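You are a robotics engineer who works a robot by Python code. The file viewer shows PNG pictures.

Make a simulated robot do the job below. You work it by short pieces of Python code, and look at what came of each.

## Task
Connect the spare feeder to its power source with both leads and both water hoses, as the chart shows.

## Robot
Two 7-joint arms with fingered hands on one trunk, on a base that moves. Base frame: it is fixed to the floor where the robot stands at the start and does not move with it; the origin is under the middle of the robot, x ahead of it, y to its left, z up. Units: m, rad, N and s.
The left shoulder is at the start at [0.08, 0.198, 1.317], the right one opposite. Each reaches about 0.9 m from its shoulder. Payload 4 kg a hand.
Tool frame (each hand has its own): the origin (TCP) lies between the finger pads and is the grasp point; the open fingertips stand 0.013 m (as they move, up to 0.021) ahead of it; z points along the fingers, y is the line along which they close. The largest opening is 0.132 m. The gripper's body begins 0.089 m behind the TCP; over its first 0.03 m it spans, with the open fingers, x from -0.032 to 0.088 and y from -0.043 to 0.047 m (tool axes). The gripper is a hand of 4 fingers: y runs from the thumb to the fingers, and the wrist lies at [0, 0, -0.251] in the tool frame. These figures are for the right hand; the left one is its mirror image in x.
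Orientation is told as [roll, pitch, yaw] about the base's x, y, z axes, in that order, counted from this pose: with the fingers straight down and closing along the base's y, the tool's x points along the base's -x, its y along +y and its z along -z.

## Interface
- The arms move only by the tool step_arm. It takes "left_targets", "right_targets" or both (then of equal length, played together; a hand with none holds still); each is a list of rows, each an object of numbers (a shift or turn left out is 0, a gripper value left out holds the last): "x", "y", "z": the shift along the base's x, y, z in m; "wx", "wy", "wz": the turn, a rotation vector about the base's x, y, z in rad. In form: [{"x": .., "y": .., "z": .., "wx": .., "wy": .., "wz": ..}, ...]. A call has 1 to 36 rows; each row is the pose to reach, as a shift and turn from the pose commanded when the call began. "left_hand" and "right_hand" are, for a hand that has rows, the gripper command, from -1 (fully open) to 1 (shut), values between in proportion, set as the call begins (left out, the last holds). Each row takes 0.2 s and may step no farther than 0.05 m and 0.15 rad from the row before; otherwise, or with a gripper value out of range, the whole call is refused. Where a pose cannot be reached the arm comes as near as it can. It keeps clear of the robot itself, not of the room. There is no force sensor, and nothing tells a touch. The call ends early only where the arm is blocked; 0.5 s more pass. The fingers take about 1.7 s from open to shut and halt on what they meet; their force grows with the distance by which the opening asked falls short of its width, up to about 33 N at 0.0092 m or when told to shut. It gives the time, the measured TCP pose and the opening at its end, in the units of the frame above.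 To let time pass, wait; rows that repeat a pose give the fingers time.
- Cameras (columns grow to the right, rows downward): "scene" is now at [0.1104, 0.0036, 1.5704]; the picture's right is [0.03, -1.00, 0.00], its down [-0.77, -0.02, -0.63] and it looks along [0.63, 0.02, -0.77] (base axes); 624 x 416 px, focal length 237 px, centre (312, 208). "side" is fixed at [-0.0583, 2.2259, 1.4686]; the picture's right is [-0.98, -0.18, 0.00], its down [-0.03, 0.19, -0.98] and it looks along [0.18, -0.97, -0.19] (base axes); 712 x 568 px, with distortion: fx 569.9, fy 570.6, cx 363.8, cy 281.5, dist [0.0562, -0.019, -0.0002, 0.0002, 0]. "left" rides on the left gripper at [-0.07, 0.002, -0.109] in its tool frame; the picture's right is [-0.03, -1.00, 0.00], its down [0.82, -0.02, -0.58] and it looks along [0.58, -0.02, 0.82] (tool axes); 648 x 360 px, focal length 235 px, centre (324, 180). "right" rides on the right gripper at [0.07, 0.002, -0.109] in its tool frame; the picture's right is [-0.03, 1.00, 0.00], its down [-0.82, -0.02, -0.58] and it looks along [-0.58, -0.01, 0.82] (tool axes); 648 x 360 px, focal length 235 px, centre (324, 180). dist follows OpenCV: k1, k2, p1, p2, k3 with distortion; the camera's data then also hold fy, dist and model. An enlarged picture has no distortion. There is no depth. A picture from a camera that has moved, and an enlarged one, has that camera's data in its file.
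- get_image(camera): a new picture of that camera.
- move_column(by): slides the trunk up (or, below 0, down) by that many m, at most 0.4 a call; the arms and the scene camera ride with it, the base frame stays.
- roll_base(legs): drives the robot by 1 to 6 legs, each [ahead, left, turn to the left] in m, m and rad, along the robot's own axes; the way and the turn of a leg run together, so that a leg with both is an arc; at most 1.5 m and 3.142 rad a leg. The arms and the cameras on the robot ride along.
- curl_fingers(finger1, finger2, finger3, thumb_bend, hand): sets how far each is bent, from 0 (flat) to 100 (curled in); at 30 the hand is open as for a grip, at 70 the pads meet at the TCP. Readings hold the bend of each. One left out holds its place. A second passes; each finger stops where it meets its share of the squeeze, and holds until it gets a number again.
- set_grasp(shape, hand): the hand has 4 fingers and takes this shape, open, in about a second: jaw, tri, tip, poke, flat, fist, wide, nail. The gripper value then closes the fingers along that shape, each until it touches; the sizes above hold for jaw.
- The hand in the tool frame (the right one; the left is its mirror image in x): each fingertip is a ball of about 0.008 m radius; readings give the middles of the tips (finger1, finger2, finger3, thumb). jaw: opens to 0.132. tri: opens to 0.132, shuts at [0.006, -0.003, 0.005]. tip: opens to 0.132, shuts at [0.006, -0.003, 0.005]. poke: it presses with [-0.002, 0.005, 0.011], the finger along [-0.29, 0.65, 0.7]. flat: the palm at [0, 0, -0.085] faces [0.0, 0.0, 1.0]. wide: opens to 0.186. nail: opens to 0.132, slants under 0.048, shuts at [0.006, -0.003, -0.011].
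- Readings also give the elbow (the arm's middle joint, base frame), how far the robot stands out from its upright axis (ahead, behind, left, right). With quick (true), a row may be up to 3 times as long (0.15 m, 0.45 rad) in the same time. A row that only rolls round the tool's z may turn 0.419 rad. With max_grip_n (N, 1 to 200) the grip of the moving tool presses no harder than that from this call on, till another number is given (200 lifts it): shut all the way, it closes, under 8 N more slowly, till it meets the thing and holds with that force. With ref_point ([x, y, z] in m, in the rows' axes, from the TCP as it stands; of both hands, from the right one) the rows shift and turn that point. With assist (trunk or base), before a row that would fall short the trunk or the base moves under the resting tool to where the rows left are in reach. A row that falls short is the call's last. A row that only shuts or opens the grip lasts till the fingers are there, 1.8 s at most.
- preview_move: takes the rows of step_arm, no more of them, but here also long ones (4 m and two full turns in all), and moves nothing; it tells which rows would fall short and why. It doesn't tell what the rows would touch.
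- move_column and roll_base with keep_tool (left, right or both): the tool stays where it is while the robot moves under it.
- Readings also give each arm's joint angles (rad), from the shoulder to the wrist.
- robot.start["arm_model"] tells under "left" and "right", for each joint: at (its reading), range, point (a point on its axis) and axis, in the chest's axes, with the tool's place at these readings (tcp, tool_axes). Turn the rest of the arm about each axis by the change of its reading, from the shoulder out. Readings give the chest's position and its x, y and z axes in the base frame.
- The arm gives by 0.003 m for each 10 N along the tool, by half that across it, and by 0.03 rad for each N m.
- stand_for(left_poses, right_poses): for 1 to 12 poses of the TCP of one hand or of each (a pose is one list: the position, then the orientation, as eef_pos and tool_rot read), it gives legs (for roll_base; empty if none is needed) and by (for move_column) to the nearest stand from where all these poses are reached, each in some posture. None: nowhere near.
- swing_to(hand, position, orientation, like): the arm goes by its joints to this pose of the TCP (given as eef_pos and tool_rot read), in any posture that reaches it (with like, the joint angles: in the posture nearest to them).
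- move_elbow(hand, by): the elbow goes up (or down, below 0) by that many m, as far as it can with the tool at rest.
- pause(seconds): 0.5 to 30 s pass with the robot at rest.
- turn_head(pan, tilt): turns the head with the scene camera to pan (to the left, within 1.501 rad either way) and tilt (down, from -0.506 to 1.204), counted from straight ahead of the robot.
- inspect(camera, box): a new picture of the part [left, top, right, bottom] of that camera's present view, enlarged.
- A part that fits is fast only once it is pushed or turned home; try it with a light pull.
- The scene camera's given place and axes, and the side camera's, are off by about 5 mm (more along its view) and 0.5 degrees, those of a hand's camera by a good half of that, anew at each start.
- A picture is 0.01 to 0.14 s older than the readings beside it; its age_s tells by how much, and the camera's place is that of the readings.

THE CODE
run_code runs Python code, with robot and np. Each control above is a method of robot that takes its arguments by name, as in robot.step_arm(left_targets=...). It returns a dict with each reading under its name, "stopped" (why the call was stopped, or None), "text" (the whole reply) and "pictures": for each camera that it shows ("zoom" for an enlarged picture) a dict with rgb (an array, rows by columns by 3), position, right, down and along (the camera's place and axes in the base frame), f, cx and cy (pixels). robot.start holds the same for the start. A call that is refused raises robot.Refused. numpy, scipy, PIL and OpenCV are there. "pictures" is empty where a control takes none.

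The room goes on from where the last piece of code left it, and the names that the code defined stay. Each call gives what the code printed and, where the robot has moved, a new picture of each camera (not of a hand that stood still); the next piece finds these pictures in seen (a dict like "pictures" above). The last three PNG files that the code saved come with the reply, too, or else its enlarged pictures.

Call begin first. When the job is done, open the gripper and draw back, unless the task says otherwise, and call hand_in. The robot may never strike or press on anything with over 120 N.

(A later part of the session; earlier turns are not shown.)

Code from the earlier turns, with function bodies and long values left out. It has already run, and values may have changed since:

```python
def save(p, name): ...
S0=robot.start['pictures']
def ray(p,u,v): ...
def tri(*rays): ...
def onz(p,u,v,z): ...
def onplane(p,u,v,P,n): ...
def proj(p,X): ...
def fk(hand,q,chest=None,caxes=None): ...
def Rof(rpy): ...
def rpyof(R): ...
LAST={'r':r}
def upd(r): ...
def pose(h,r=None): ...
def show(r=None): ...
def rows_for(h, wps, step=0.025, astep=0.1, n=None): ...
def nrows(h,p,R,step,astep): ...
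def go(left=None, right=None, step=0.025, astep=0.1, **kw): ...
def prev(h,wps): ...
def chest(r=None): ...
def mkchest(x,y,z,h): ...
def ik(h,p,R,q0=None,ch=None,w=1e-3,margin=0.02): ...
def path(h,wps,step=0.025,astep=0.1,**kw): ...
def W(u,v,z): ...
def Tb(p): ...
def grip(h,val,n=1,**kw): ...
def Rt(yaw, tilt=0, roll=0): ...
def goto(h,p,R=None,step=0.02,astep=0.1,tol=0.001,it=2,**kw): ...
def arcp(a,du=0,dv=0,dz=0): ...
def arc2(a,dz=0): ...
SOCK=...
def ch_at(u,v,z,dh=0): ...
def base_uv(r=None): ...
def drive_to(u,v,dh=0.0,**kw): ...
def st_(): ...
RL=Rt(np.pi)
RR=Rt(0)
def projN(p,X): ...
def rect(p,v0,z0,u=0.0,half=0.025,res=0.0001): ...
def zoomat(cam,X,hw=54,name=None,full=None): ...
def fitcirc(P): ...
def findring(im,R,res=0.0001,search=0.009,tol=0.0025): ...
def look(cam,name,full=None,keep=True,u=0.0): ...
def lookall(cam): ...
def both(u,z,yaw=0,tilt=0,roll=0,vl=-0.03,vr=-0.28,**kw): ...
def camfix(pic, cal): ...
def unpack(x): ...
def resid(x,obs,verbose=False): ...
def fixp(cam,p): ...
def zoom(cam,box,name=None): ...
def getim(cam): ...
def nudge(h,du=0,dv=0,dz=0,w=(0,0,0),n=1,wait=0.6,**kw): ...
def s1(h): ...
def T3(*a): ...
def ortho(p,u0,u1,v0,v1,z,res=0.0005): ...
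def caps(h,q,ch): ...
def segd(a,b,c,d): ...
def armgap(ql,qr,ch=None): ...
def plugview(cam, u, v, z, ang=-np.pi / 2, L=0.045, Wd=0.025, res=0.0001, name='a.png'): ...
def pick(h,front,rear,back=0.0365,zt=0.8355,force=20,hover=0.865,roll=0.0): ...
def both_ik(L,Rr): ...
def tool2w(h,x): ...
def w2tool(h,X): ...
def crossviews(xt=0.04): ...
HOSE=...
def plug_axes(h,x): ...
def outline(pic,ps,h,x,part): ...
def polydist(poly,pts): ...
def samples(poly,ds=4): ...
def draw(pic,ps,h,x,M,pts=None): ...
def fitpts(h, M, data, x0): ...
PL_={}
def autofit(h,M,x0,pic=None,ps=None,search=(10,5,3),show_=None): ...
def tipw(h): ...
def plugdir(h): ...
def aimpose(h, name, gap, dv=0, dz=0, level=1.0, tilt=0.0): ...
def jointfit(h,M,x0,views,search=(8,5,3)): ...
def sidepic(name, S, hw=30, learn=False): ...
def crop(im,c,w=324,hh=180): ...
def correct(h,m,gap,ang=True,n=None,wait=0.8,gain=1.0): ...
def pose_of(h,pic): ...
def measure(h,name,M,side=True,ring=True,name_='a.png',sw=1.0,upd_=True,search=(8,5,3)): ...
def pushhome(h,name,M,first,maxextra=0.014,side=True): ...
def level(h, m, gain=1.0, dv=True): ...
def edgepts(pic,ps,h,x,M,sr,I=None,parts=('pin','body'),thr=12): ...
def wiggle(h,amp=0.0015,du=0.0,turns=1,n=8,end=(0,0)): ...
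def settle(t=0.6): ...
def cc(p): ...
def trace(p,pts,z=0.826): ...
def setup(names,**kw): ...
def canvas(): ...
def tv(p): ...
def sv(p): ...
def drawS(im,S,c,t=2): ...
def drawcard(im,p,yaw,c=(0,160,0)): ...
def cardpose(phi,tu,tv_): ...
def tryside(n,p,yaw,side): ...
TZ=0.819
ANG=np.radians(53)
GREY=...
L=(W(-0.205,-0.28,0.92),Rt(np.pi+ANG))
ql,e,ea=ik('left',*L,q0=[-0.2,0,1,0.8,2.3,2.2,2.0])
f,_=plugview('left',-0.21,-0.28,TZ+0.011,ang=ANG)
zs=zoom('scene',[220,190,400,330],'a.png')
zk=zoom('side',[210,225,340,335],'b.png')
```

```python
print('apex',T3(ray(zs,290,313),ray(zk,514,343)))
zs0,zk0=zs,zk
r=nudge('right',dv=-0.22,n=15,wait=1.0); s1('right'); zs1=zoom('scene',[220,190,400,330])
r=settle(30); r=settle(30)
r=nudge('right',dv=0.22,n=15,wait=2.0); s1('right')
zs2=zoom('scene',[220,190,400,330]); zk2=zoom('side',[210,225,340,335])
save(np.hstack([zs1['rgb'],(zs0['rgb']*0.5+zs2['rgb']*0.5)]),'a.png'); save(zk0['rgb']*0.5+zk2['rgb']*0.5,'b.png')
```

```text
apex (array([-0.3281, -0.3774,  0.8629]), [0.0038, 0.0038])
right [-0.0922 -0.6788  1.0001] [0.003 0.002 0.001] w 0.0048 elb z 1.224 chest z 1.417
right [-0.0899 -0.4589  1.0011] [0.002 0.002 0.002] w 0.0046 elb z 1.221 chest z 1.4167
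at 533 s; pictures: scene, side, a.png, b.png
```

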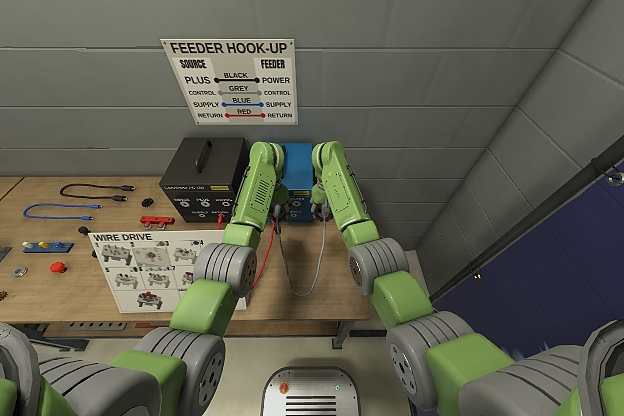

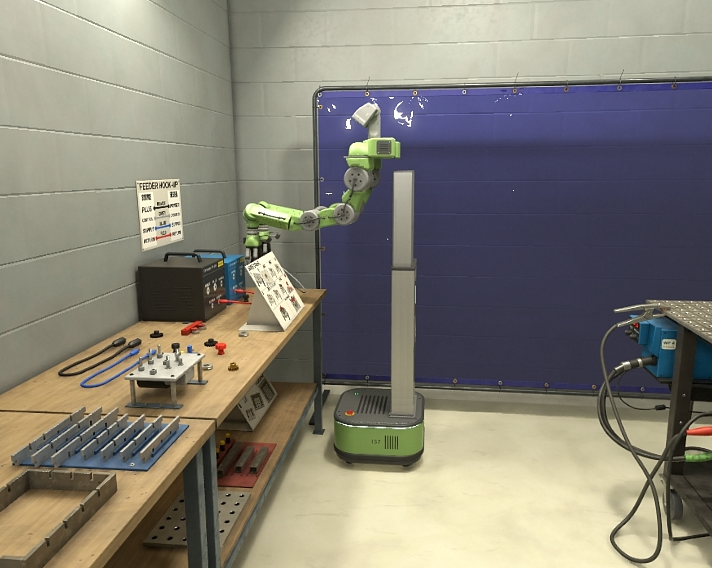

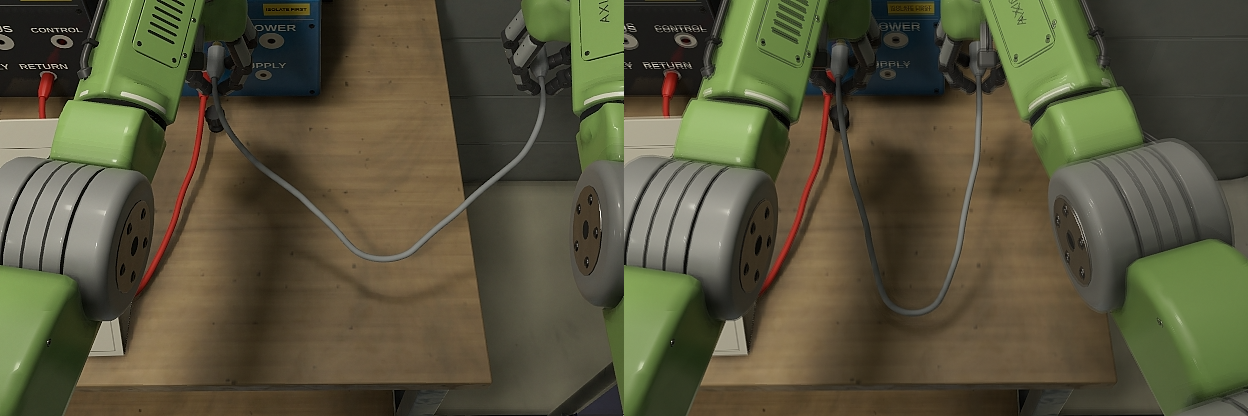

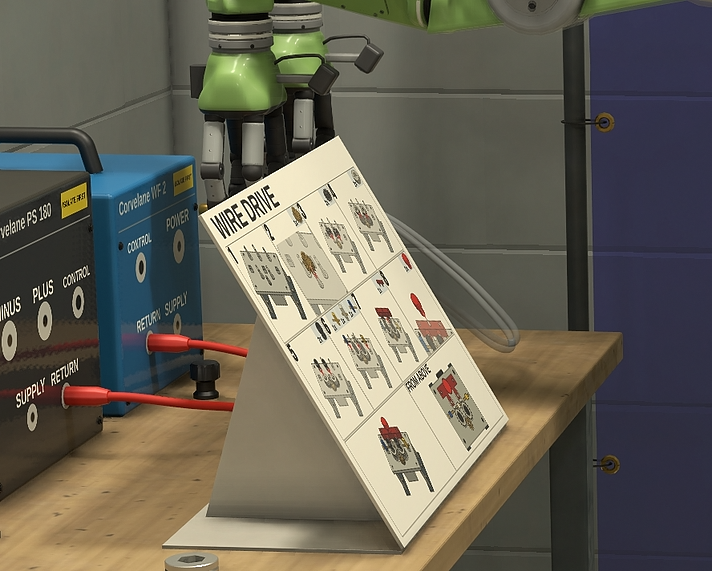

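```python
r=go(left=(W(-0.07,-0.29,1.0),RL),right=(W(-0.07,-0.456,1.0),RR),step=0.01)
r=upd(robot.roll_base(legs=[[0,0.13,0]])); r=settle(0.8); st_()
r=drive_to(-0.664,-0.162,keep_tool='both')
r=go(left=(W(-0.065,-0.085,1.0),RL),right=(W(-0.065,-0.251,1.0),RR),step=0.008)
r=go(left=(W(-0.063,-0.0794,0.955),RL),right=(W(-0.063,-0.2453,0.955),RR),step=0.008); r=settle(1.0); st_()
zs=zoom('scene',[230,200,410,340],'a.png'); zk=zoom('side',[190,235,330,345],'b.png')
```

```text
left uvz [-0.0698 -0.1608  1.0007] rotvec(u,v,z) [-0.005  0.002  0.001] w 0.0036 q [-0.138, 0.49, 0.686, 0.565, 2.395, 2.159, 0.96] elbow [-0.379 -0.122  1.237]
right uvz [-0.0707 -0.3281  0.9983] rotvec(u,v,z) [0.002 0.002 0.002] w 0.0046 q [-0.269, 0.611, 0.503, 0.625, 2.395, 2.155, 1.087] elbow [-0.37  -0.411  1.237]
base [-0.7022 -0.2828 -0.005 ] chest z 1.4173 t 538.6
base [-0.6639 -0.162   0.002 ]
left uvz [-0.0638 -0.0793  0.9561] rotvec(u,v,z) [ 0.002  0.003 -0.003] w 0.0036 q [-0.22, 0.374, 0.644, 0.689, 2.416, 2.11, 1.061] elbow [-0.367 -0.014  1.204]
right uvz [-0.0632 -0.2447  0.9546] rotvec(u,v,z) [ 0.001 -0.002  0.005] w 0.0046 q [-0.216, 0.387, 0.562, 0.789, 2.395, 2.15, 1.038] elbow [-0.364 -0.312  1.194]
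base [-0.6639 -0.1619  0.002 ] chest z 1.4174 t 549.7
at 550 s; pictures: scene, right, left, side, a.png, b.png
```

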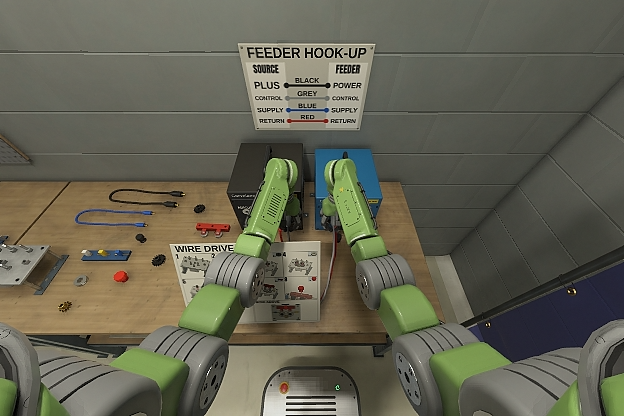

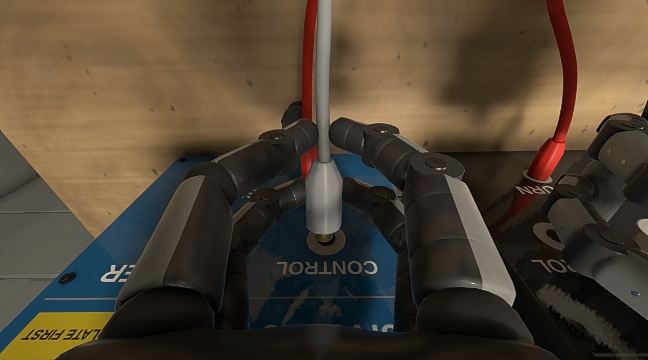

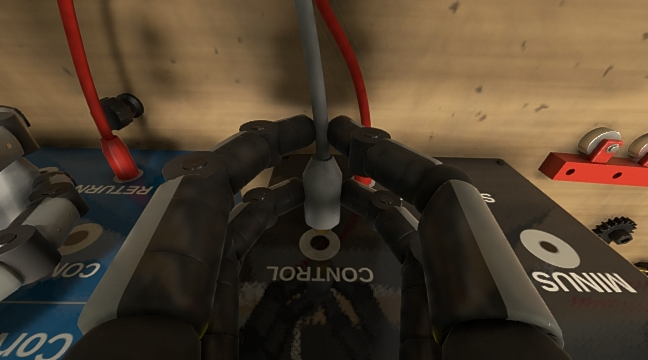

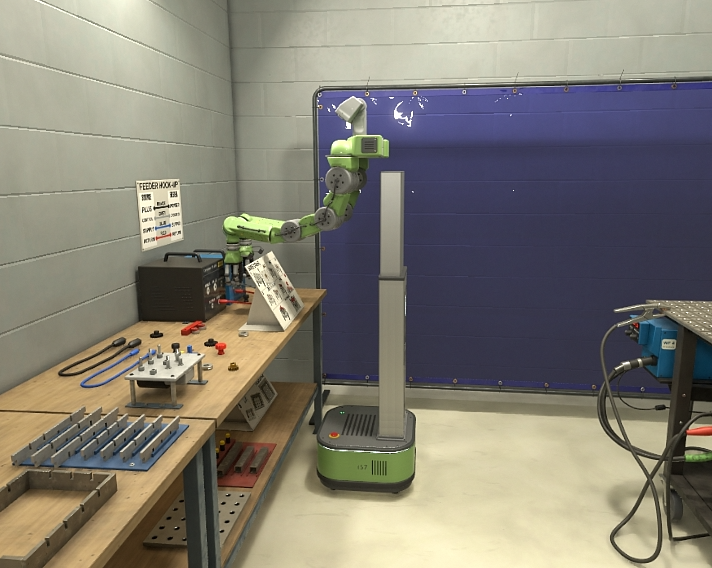

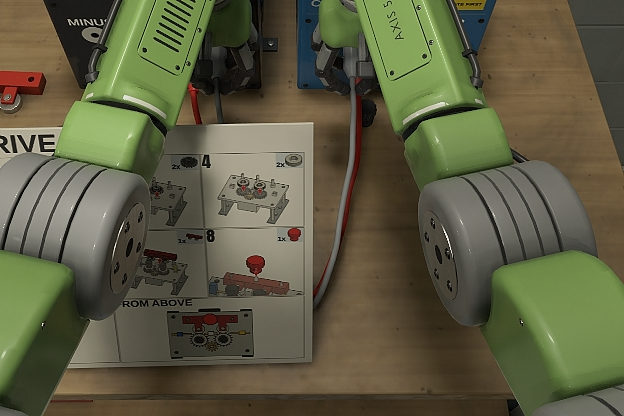

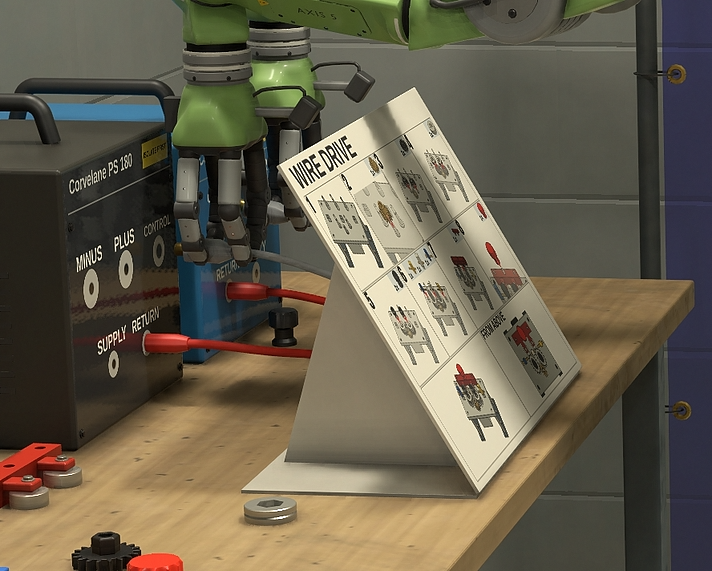

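```python
PL_['left']=np.array([0.047,0.0,0.002,0,-0.03])
m=measure('left','S_control',GREY,search=(14,8,5,3))
zoomat('side',W(-0.03,*SOCK['S_control']),hw=20,full=S0['side'],name='b.png');
```

```text
side ring (80, np.float64(-0.07776084714479976), np.float64(0.9566186338521807))
left S_control tcp [-0.0633 -0.0784  0.9561] socket -0.0792 0.9508 r 0.0141 n 102 | plug [ 0.0469 -0.0009  0.0027 -0.0255 -0.0426] | tip u -0.0164 dv 0.0014 dz 0.0025 dir v 0.018 z 0.041
at 550 s; pictures: a.png, b.png
```

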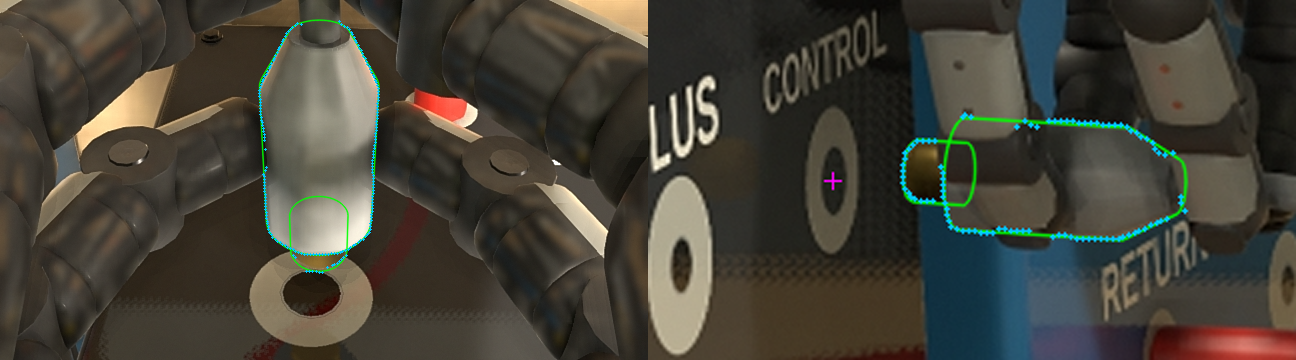

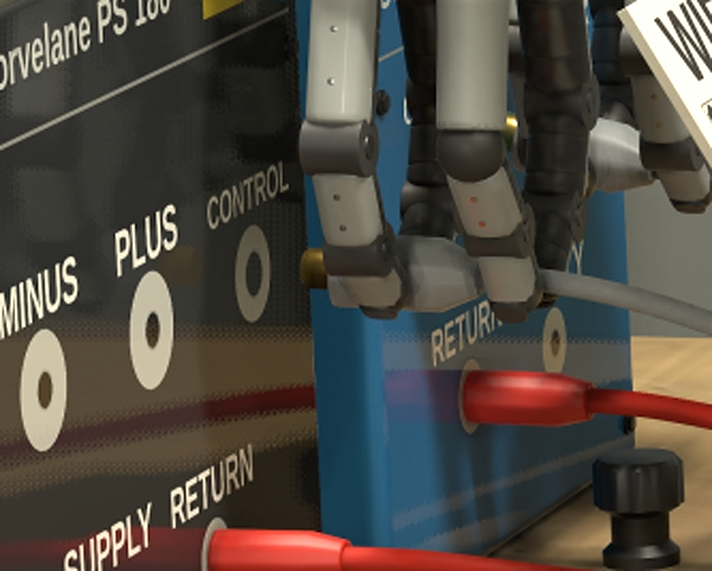

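```python
def approach(h,name,M,m,gaps=(0.005,0.002),side=True,pg=1.0):
    m=list(m); m[4]*=pg
    for i,g in enumerate(gaps):
        r=correct(h,m,g,ang=(i==0)); m=measure(h,name,M,side=side)
    for i in range(3):
        if abs(m[1])<0.0006 and abs(m[2])<0.0006: break
        r=nudge(h,0,-m[1]*0.8,-m[2]*0.8,wait=0.8); m=measure(h,name,M,side=side)
    return m
m=approach('left','S_control',GREY,m,pg=0.7); s1('left')
```

```text
left S_control tcp [-0.0514 -0.0787  0.9539] socket -0.0786 0.9501 r 0.0141 n 88 | plug [ 0.047  -0.001   0.0032 -0.0263 -0.0343] | tip u -0.0045 dv 0.0000 dz -0.0005 dir v 0.008 z 0.009
left S_control tcp [-0.0497 -0.0787  0.9525] socket -0.0784 0.9490 r 0.0142 n 87 | plug [ 0.047  -0.001   0.0032 -0.0263 -0.0357] | tip u -0.0028 dv -0.0002 dz -0.0009 dir v 0.007 z 0.010
left S_control tcp [-0.0489 -0.0795  0.9548] socket -0.0789 0.9502 r 0.0142 n 84 | plug [ 0.0471 -0.001   0.0033 -0.0267 -0.0342] | tip u -0.0019 dv -0.0005 dz 0.0002 dir v 0.009 z 0.008
left [-0.0489 -0.0799  0.9548] [ 0.003  0.027 -0.017] w 0.0036 elb z 1.215 chest z 1.4174
at 554 s; pictures: scene, left, side, a.png
```

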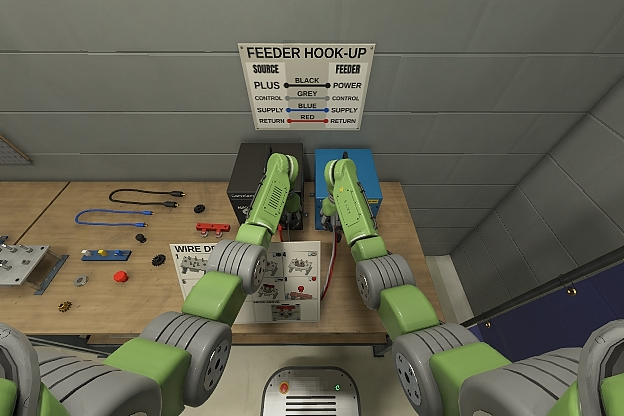

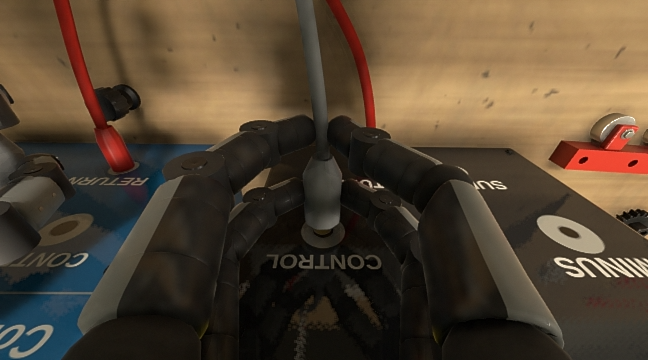

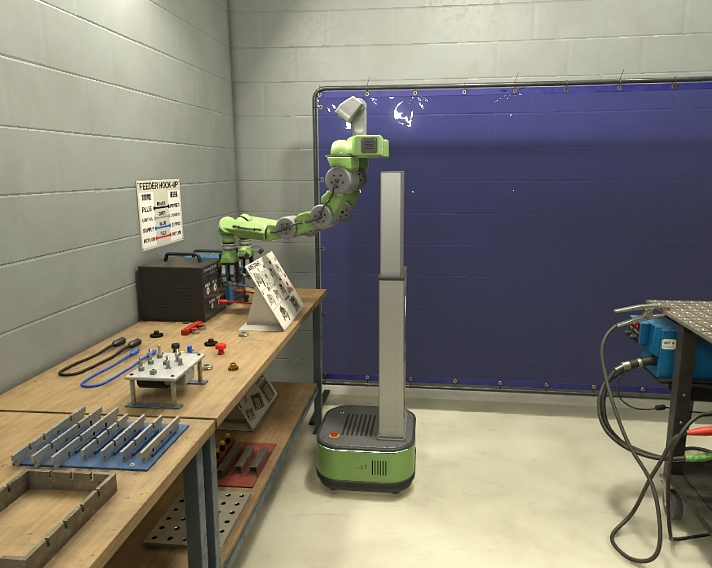

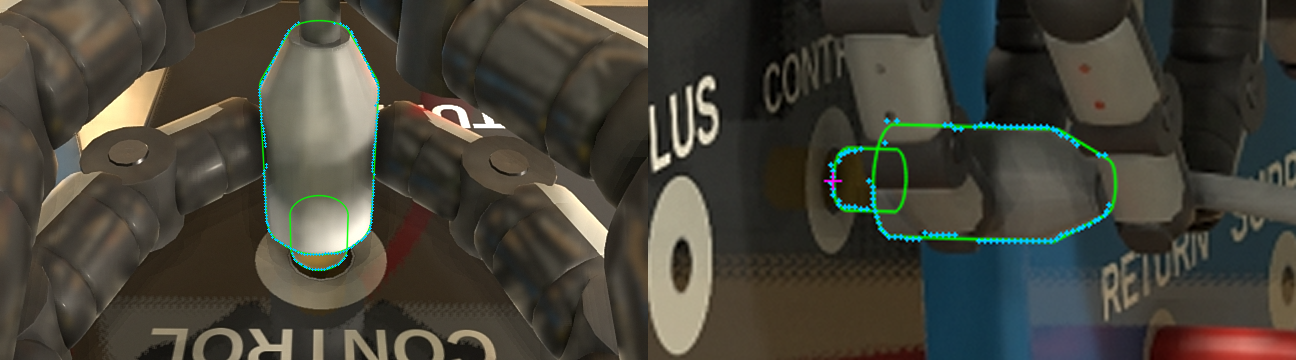

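```python
import inspect as _i
print(HOSE); print(GREY); print(PL_)
st_()
```

```text
{'pin': [(0.0003, 0.0033), (0.001, 0.0035), (0.0155, 0.0035)], 'body': [(0.015, 0.0081), (0.0427, 0.0081), (0.0531, 0.006)], 'Lp': 0.015, 'L': 0.0531, 'col': <function <lambda> at 0x7f6592b97600>}
{'pin': [(0.0003, 0.0057), (0.001, 0.006), (0.0105, 0.006)], 'body': [(0.01, 0.0108), (0.042, 0.0108), (0.0523, 0.0053)], 'Lp': 0.01, 'L': 0.0523}
{'left': array([ 0.0471, -0.001 ,  0.0033, -0.0267, -0.0342]), 'right': array([-0.0503,  0.0008,  0.0085, -0.006 , -0.0635])}
left uvz [-0.0489 -0.0799  0.9548] rotvec(u,v,z) [ 0.003  0.027 -0.017] w 0.0036 q [-0.215, 0.496, 0.555, 0.606, 2.442, 2.072, 1.065] elbow [-0.347 -0.017  1.215]
right uvz [-0.0631 -0.2447  0.9546] rotvec(u,v,z) [ 0.001 -0.002  0.005] w 0.0046 q [-0.216, 0.387, 0.562, 0.789, 2.395, 2.15, 1.038] elbow [-0.364 -0.312  1.194]
base [-0.6639 -0.1619  0.002 ] chest z 1.4174 t 554.4
at 554 s; pictures: none, as the robot has not moved
```

```python
m=measure('left','S_control',GREY); print(m)
```

```text
left S_control tcp [-0.0489 -0.0795  0.9548] socket -0.0789 0.9502 r 0.0141 n 83 | plug [ 0.0471 -0.001   0.0033 -0.0267 -0.0333] | tip u -0.0018 dv -0.0005 dz 0.0001 dir v 0.009 z 0.007
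(np.float64(-0.0018343039717284315), np.float64(-0.00045910314987700207), np.float64(0.00012083270594454021), np.float64(0.009277151862293614), np.float64(0.007311703292353766))
at 554 s; pictures: a.png
```

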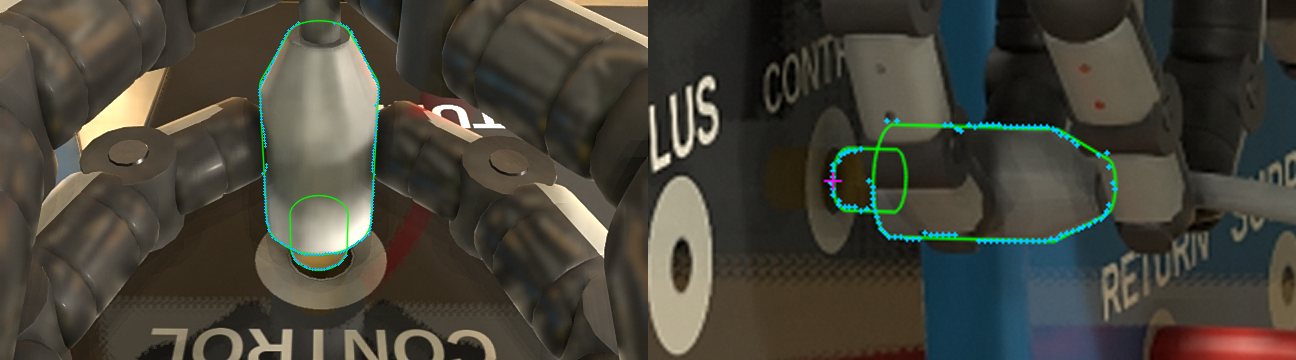

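```python
r=nudge('left',dv=0.0004,du=0.001,n=1,wait=0.6)
r=nudge('left',du=0.007,n=4,wait=0.6); s1('left')
m=measure('left','S_control',GREY,upd_=False); print(m)
```

```text
left [-0.0432 -0.0793  0.9532] [ 0.003  0.029 -0.016] w 0.0033 elb z 1.222 chest z 1.4174
left S_control tcp [-0.0439 -0.0788  0.954 ] socket -0.0785 0.9488 r 0.0143 n 83 | plug [ 0.0474 -0.0012  0.0032 -0.03   -0.0569] | tip u 0.0035 dv 0.0000 dz 0.0006 dir v 0.012 z 0.028
(np.float64(0.0034668496232479274), np.float64(4.0822121932640454e-05), np.float64(0.0006232838135734609), np.float64(0.01219228231615521), np.float64(0.02761121333162805))
at 557 s; pictures: scene, left, side, a.png
```

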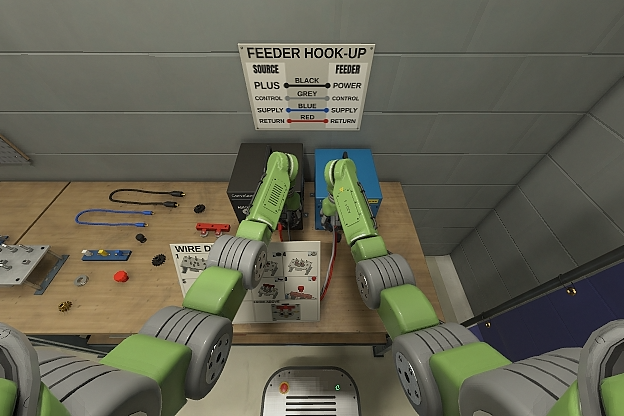

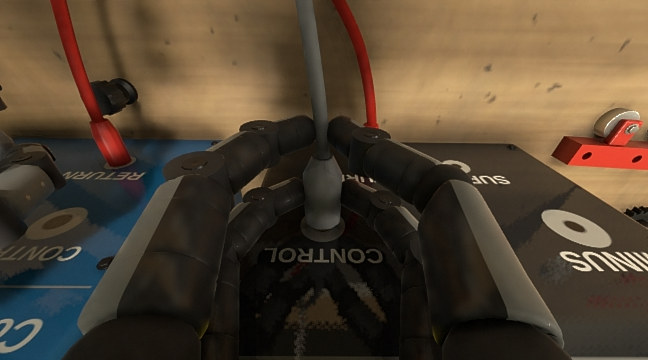

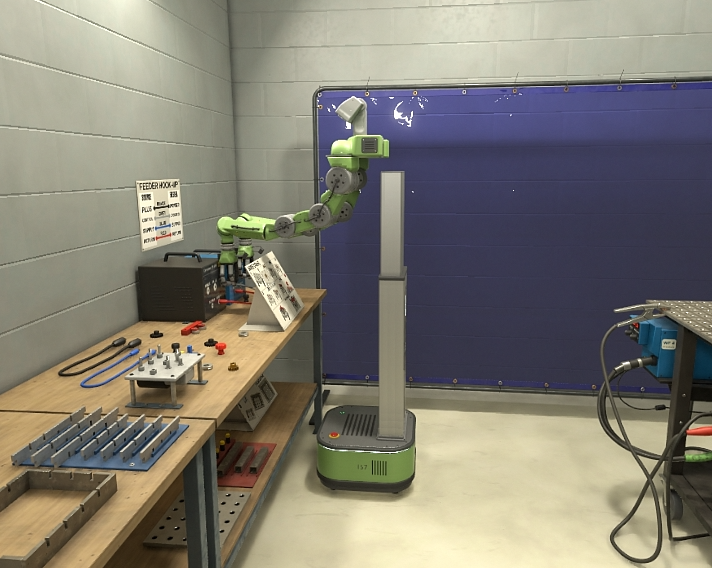

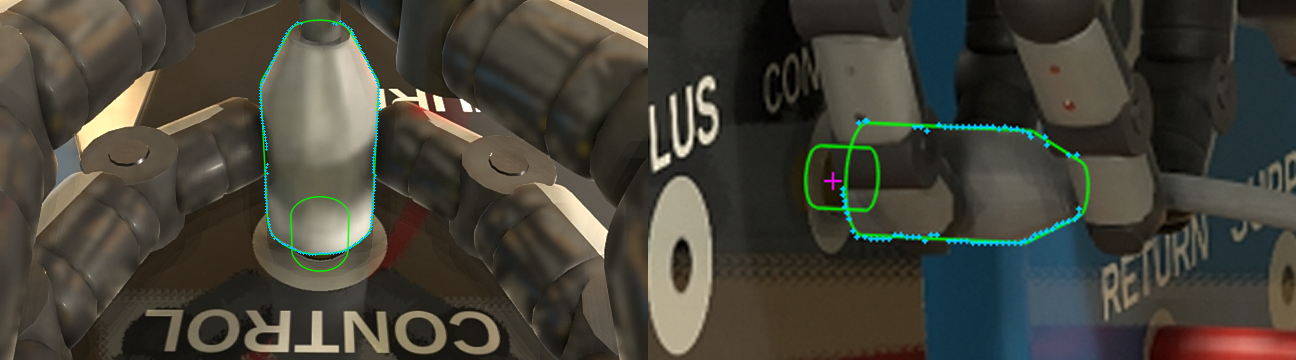

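```python
for i in range(3):
    r=nudge('left',du=0.002,n=1,wait=0.6); s1('left')
    m=measure('left','S_control',GREY,upd_=False,name_='abc'[i]+'.png')
```

```text
left [-0.0409 -0.0796  0.9535] [ 0.003  0.03  -0.014] w 0.0033 elb z 1.224 chest z 1.4166
left S_control tcp [-0.0423 -0.0797  0.9538] socket -0.0791 0.9490 r 0.0142 n 83 | plug [ 0.0468 -0.0014  0.003  -0.0351 -0.0494] | tip u 0.0044 dv 0.0000 dz 0.0004 dir v 0.018 z 0.019
left [-0.041  -0.0805  0.9544] [ 0.002  0.031 -0.014] w 0.0033 elb z 1.224 chest z 1.4174
left S_control tcp [-0.0395 -0.0795  0.9536] socket -0.0789 0.9507 r 0.0140 n 84 | plug [ 0.0456 -0.0013  0.0023 -0.0334 -0.0226] | tip u 0.0060 dv -0.0001 dz -0.0009 dir v 0.016 z -0.010
left [-0.0387 -0.0803  0.9534] [ 0.002  0.031 -0.014] w 0.0033 elb z 1.226 chest z 1.4173
left S_control tcp [-0.0387 -0.0796  0.9541] socket -0.0789 0.9496 r 0.0142 n 84 | plug [ 0.0467 -0.0015  0.0028 -0.0358 -0.0506] | tip u 0.0079 dv -0.0000 dz 0.0003 dir v 0.018 z 0.020
at 560 s; pictures: scene, left, side, a.png, b.png, c.png
```

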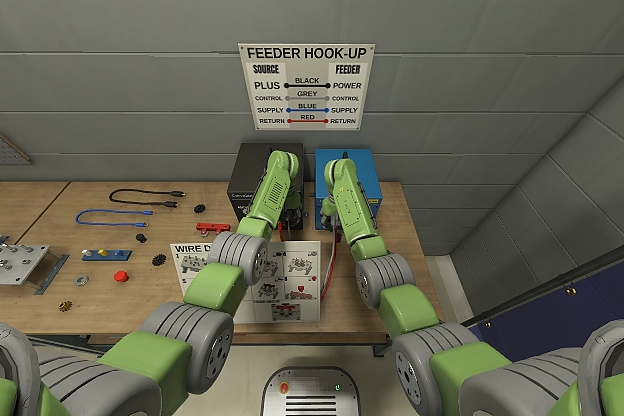

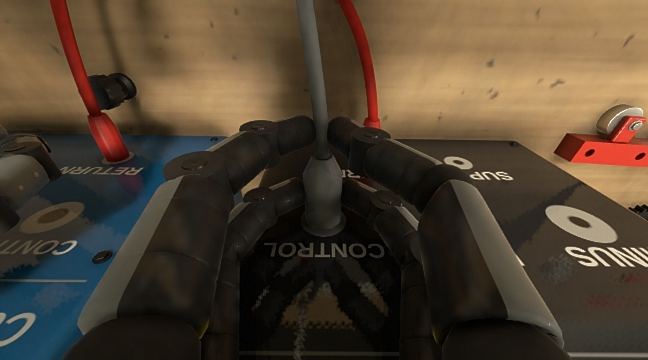

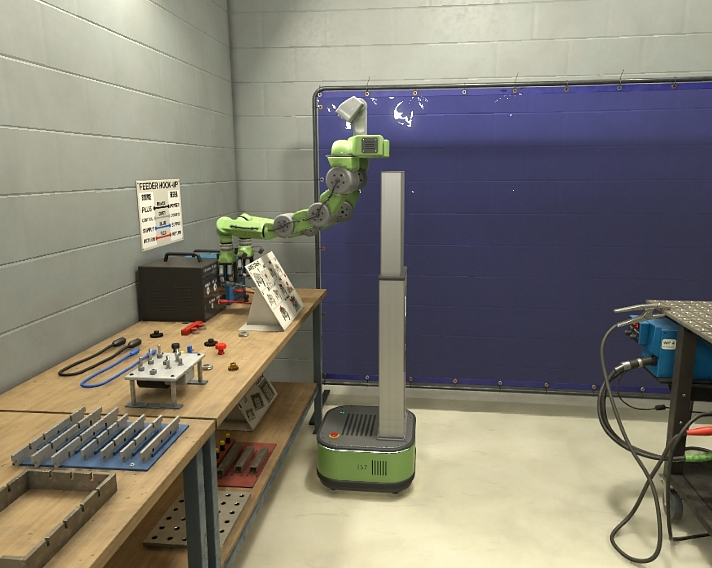

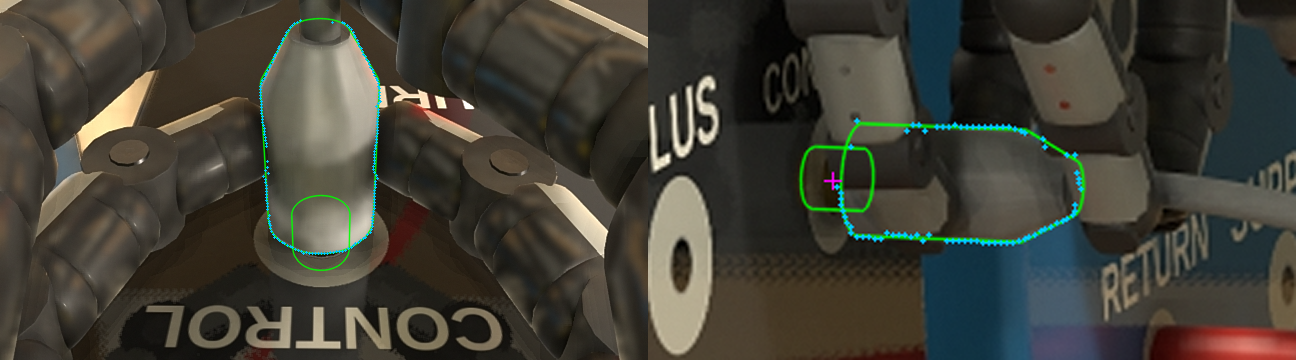

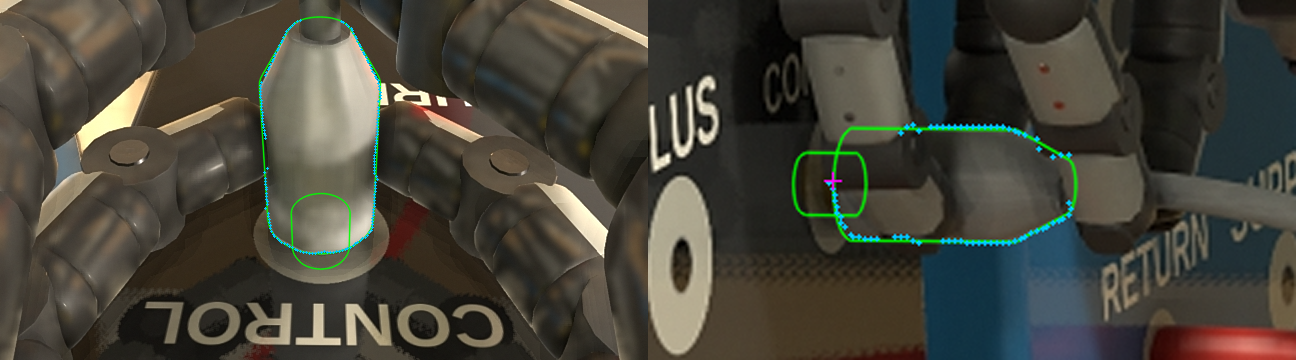

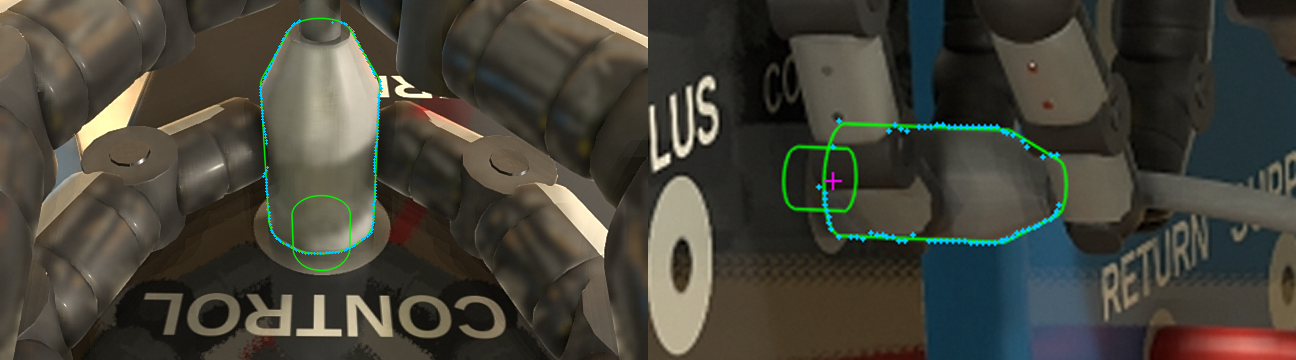

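```python
for i in range(3):
    r=nudge('left',du=0.002,n=1,wait=0.6); s1('left')
    m=measure('left','S_control',GREY,upd_=False,name_='abc'[i]+'.png')
```

```text
left [-0.0372 -0.0806  0.9535] [ 0.002  0.031 -0.016] w 0.0033 elb z 1.231 chest z 1.4165
left S_control tcp [-0.0373 -0.0798  0.9542] socket -0.0793 0.9490 r 0.0142 n 84 | plug [ 0.0468 -0.0014  0.003  -0.0314 -0.0561] | tip u 0.0094 dv 0.0000 dz 0.0008 dir v 0.013 z 0.024
left [-0.037  -0.0806  0.9534] [ 0.002  0.032 -0.016] w 0.0037 elb z 1.229 chest z 1.4169
left S_control tcp [-0.0371 -0.0797  0.9541] socket -0.0793 0.9491 r 0.0142 n 83 | plug [ 0.0466 -0.0013  0.0028 -0.03   -0.0581] | tip u 0.0094 dv 0.0000 dz 0.0007 dir v 0.011 z 0.025
left [-0.0367 -0.0804  0.9533] [ 0.002  0.036 -0.016] w 0.0037 elb z 1.231 chest z 1.417
left S_control tcp [-0.0353 -0.0786  0.9536] socket -0.0784 0.9501 r 0.0140 n 85 | plug [ 0.0456 -0.001   0.0025 -0.0248 -0.0294] | tip u 0.0102 dv -0.0000 dz -0.0006 dir v 0.006 z -0.004
at 564 s; pictures: scene, side, a.png, b.png, c.png
```

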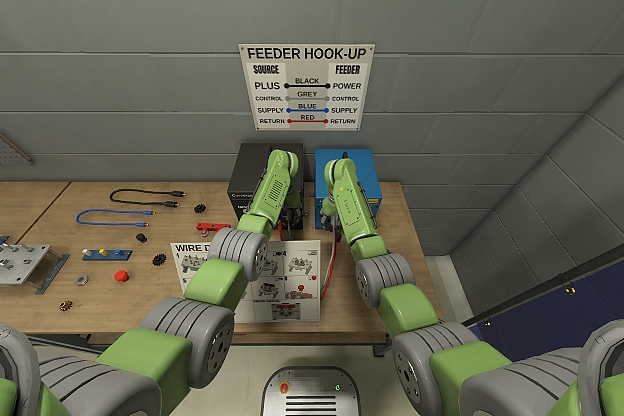

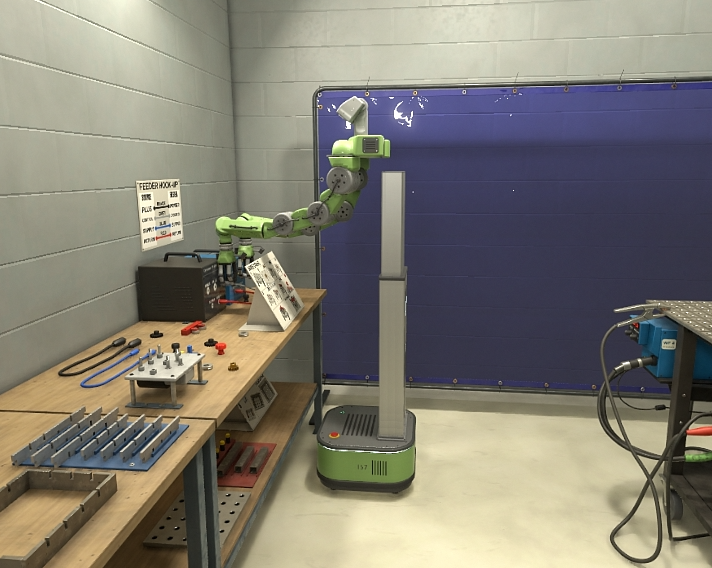

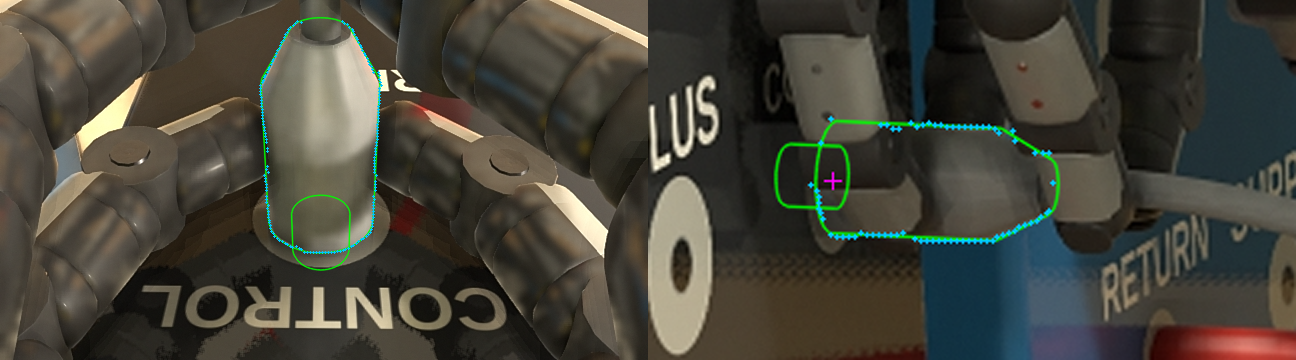

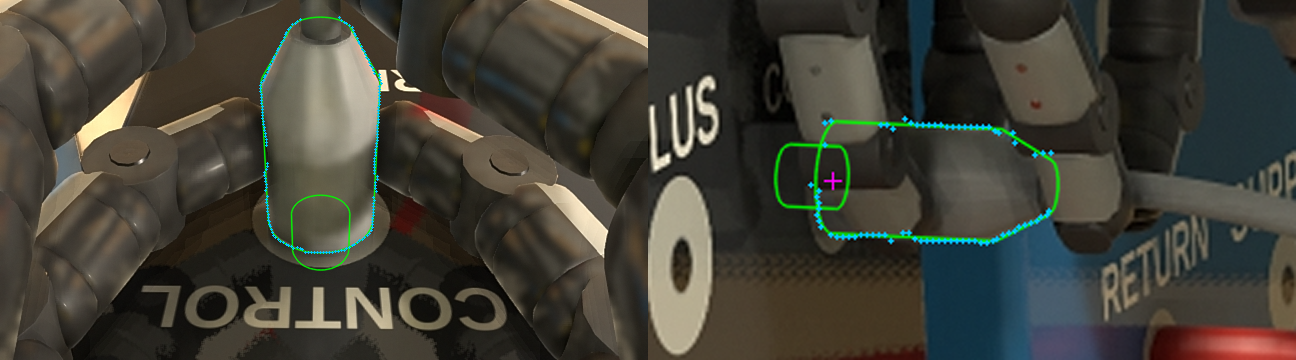

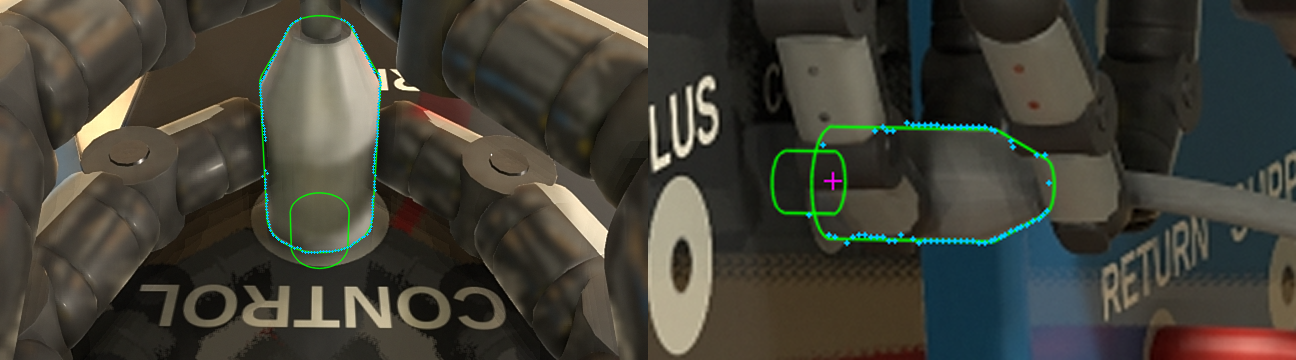

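```python
r=nudge('left',du=-0.008,n=4,wait=0.6); s1('left')
m=measure('left','S_control',GREY,upd_=False,name_='a.png')
r=nudge('left',du=-0.002,n=1,wait=0.6); s1('left')
m=measure('left','S_control',GREY,upd_=False,name_='b.png')
```

```text
left [-0.0374 -0.0803  0.9538] [ 0.004  0.032 -0.017] w 0.0037 elb z 1.226 chest z 1.4177
left S_control tcp [-0.0361 -0.0797  0.954 ] socket -0.0795 0.9499 r 0.0140 n 85 | plug [ 0.0464 -0.0011  0.0033 -0.0256 -0.0205] | tip u 0.0103 dv -0.0000 dz -0.0006 dir v 0.007 z -0.010
left [-0.0377 -0.0803  0.9539] [ 0.002  0.026 -0.018] w 0.0037 elb z 1.227 chest z 1.4171
left S_control tcp [-0.0369 -0.0792  0.9537] socket -0.0789 0.9490 r 0.0141 n 83 | plug [ 0.047  -0.0011  0.0036 -0.0265 -0.0239] | tip u 0.0099 dv -0.0000 dz -0.0001 dir v 0.008 z -0.002
at 567 s; pictures: scene, side, a.png, b.png
```

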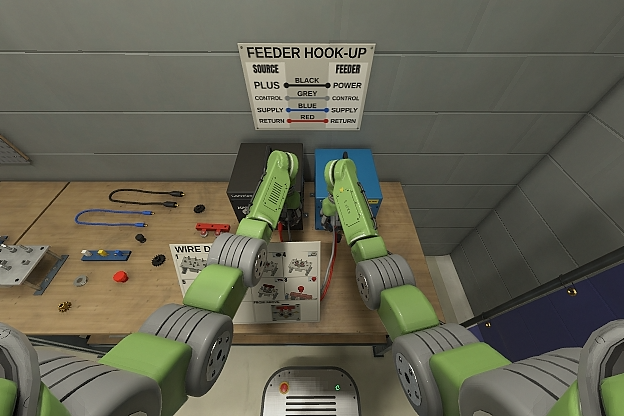

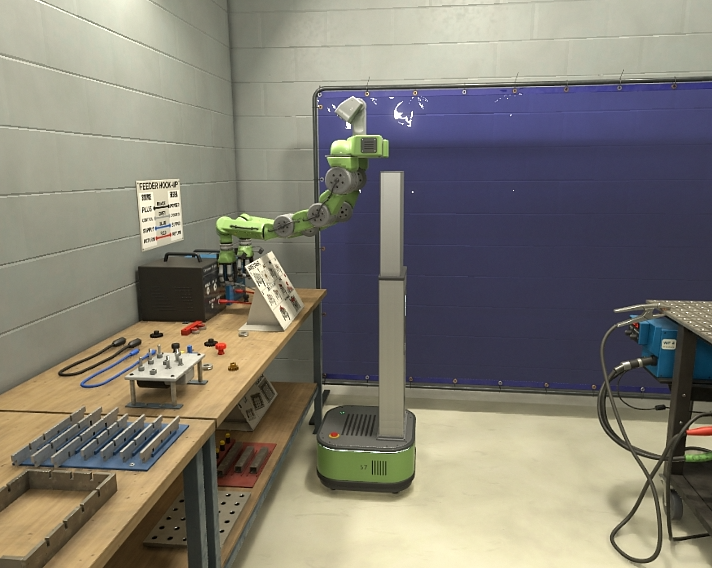

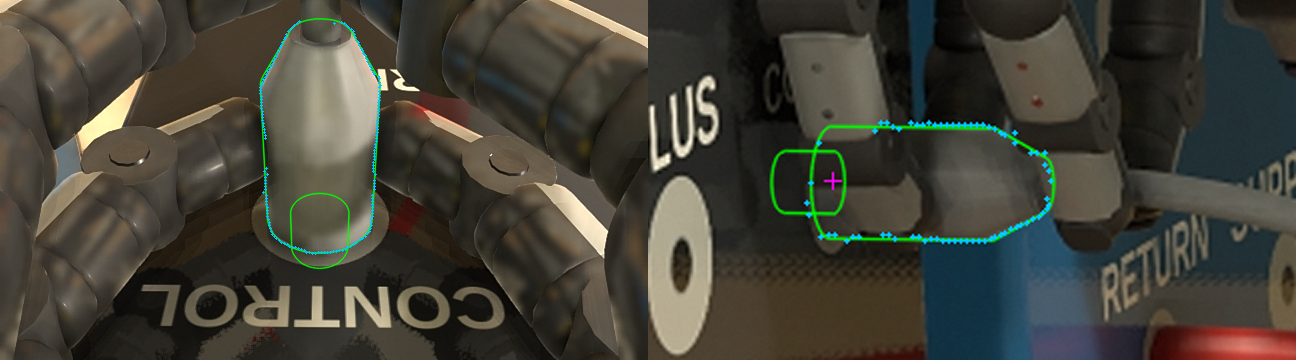

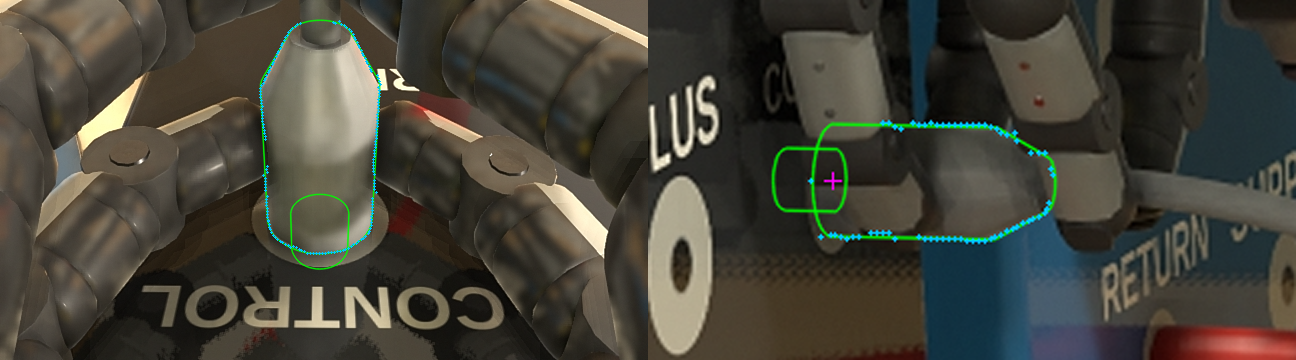

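```python
r=nudge('left',du=-0.0015,n=1,wait=0.6); s1('left')
m=measure('left','S_control',GREY,upd_=False,name_='a.png')
r=nudge('left',du=0.005,n=2,wait=0.6); s1('left')
r=nudge('left',du=-0.0015,n=1,wait=0.6); s1('left')
m=measure('left','S_control',GREY,upd_=False,name_='b.png')
if m[0]>0.009:
    r=grip('left',0.4); r=settle(0.8); s1('left')
    r=nudge('left',du=-0.008,dz=0.035,n=5,wait=0.6); s1('left')
    zoom('left',[264,145,384,265],'c.png')
```

```text
left [-0.0372 -0.0781  0.9545] [ 0.005  0.024 -0.017] w 0.0037 elb z 1.224 chest z 1.4166
left S_control tcp [-0.037  -0.0791  0.9536] socket -0.0789 0.9490 r 0.0141 n 83 | plug [ 0.0471 -0.0011  0.0036 -0.0276 -0.0246] | tip u 0.0099 dv 0.0000 dz -0.0001 dir v 0.009 z -0.000
left [-0.0368 -0.0782  0.9543] [ 0.005  0.027 -0.015] w 0.0037 elb z 1.229 chest z 1.4159
left [-0.0368 -0.0782  0.9543] [ 0.005  0.027 -0.015] w 0.0037 elb z 1.227 chest z 1.4159
left S_control tcp [-0.0367 -0.0793  0.9534] socket -0.0789 0.9490 r 0.0141 n 83 | plug [ 0.0467 -0.0012  0.0033 -0.0285 -0.0284] | tip u 0.0099 dv 0.0000 dz -0.0001 dir v 0.011 z 0.001
left [-0.037  -0.0807  0.9541] [ 0.002  0.027 -0.016] w 0.0392 elb z 1.227 chest z 1.4172
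left [-0.0455 -0.0802  0.9893] [ 0.002  0.027 -0.016] w 0.0392 elb z 1.228 chest z 1.4172
at 574 s; pictures: scene, left, side, a.png, b.png, c.png
```

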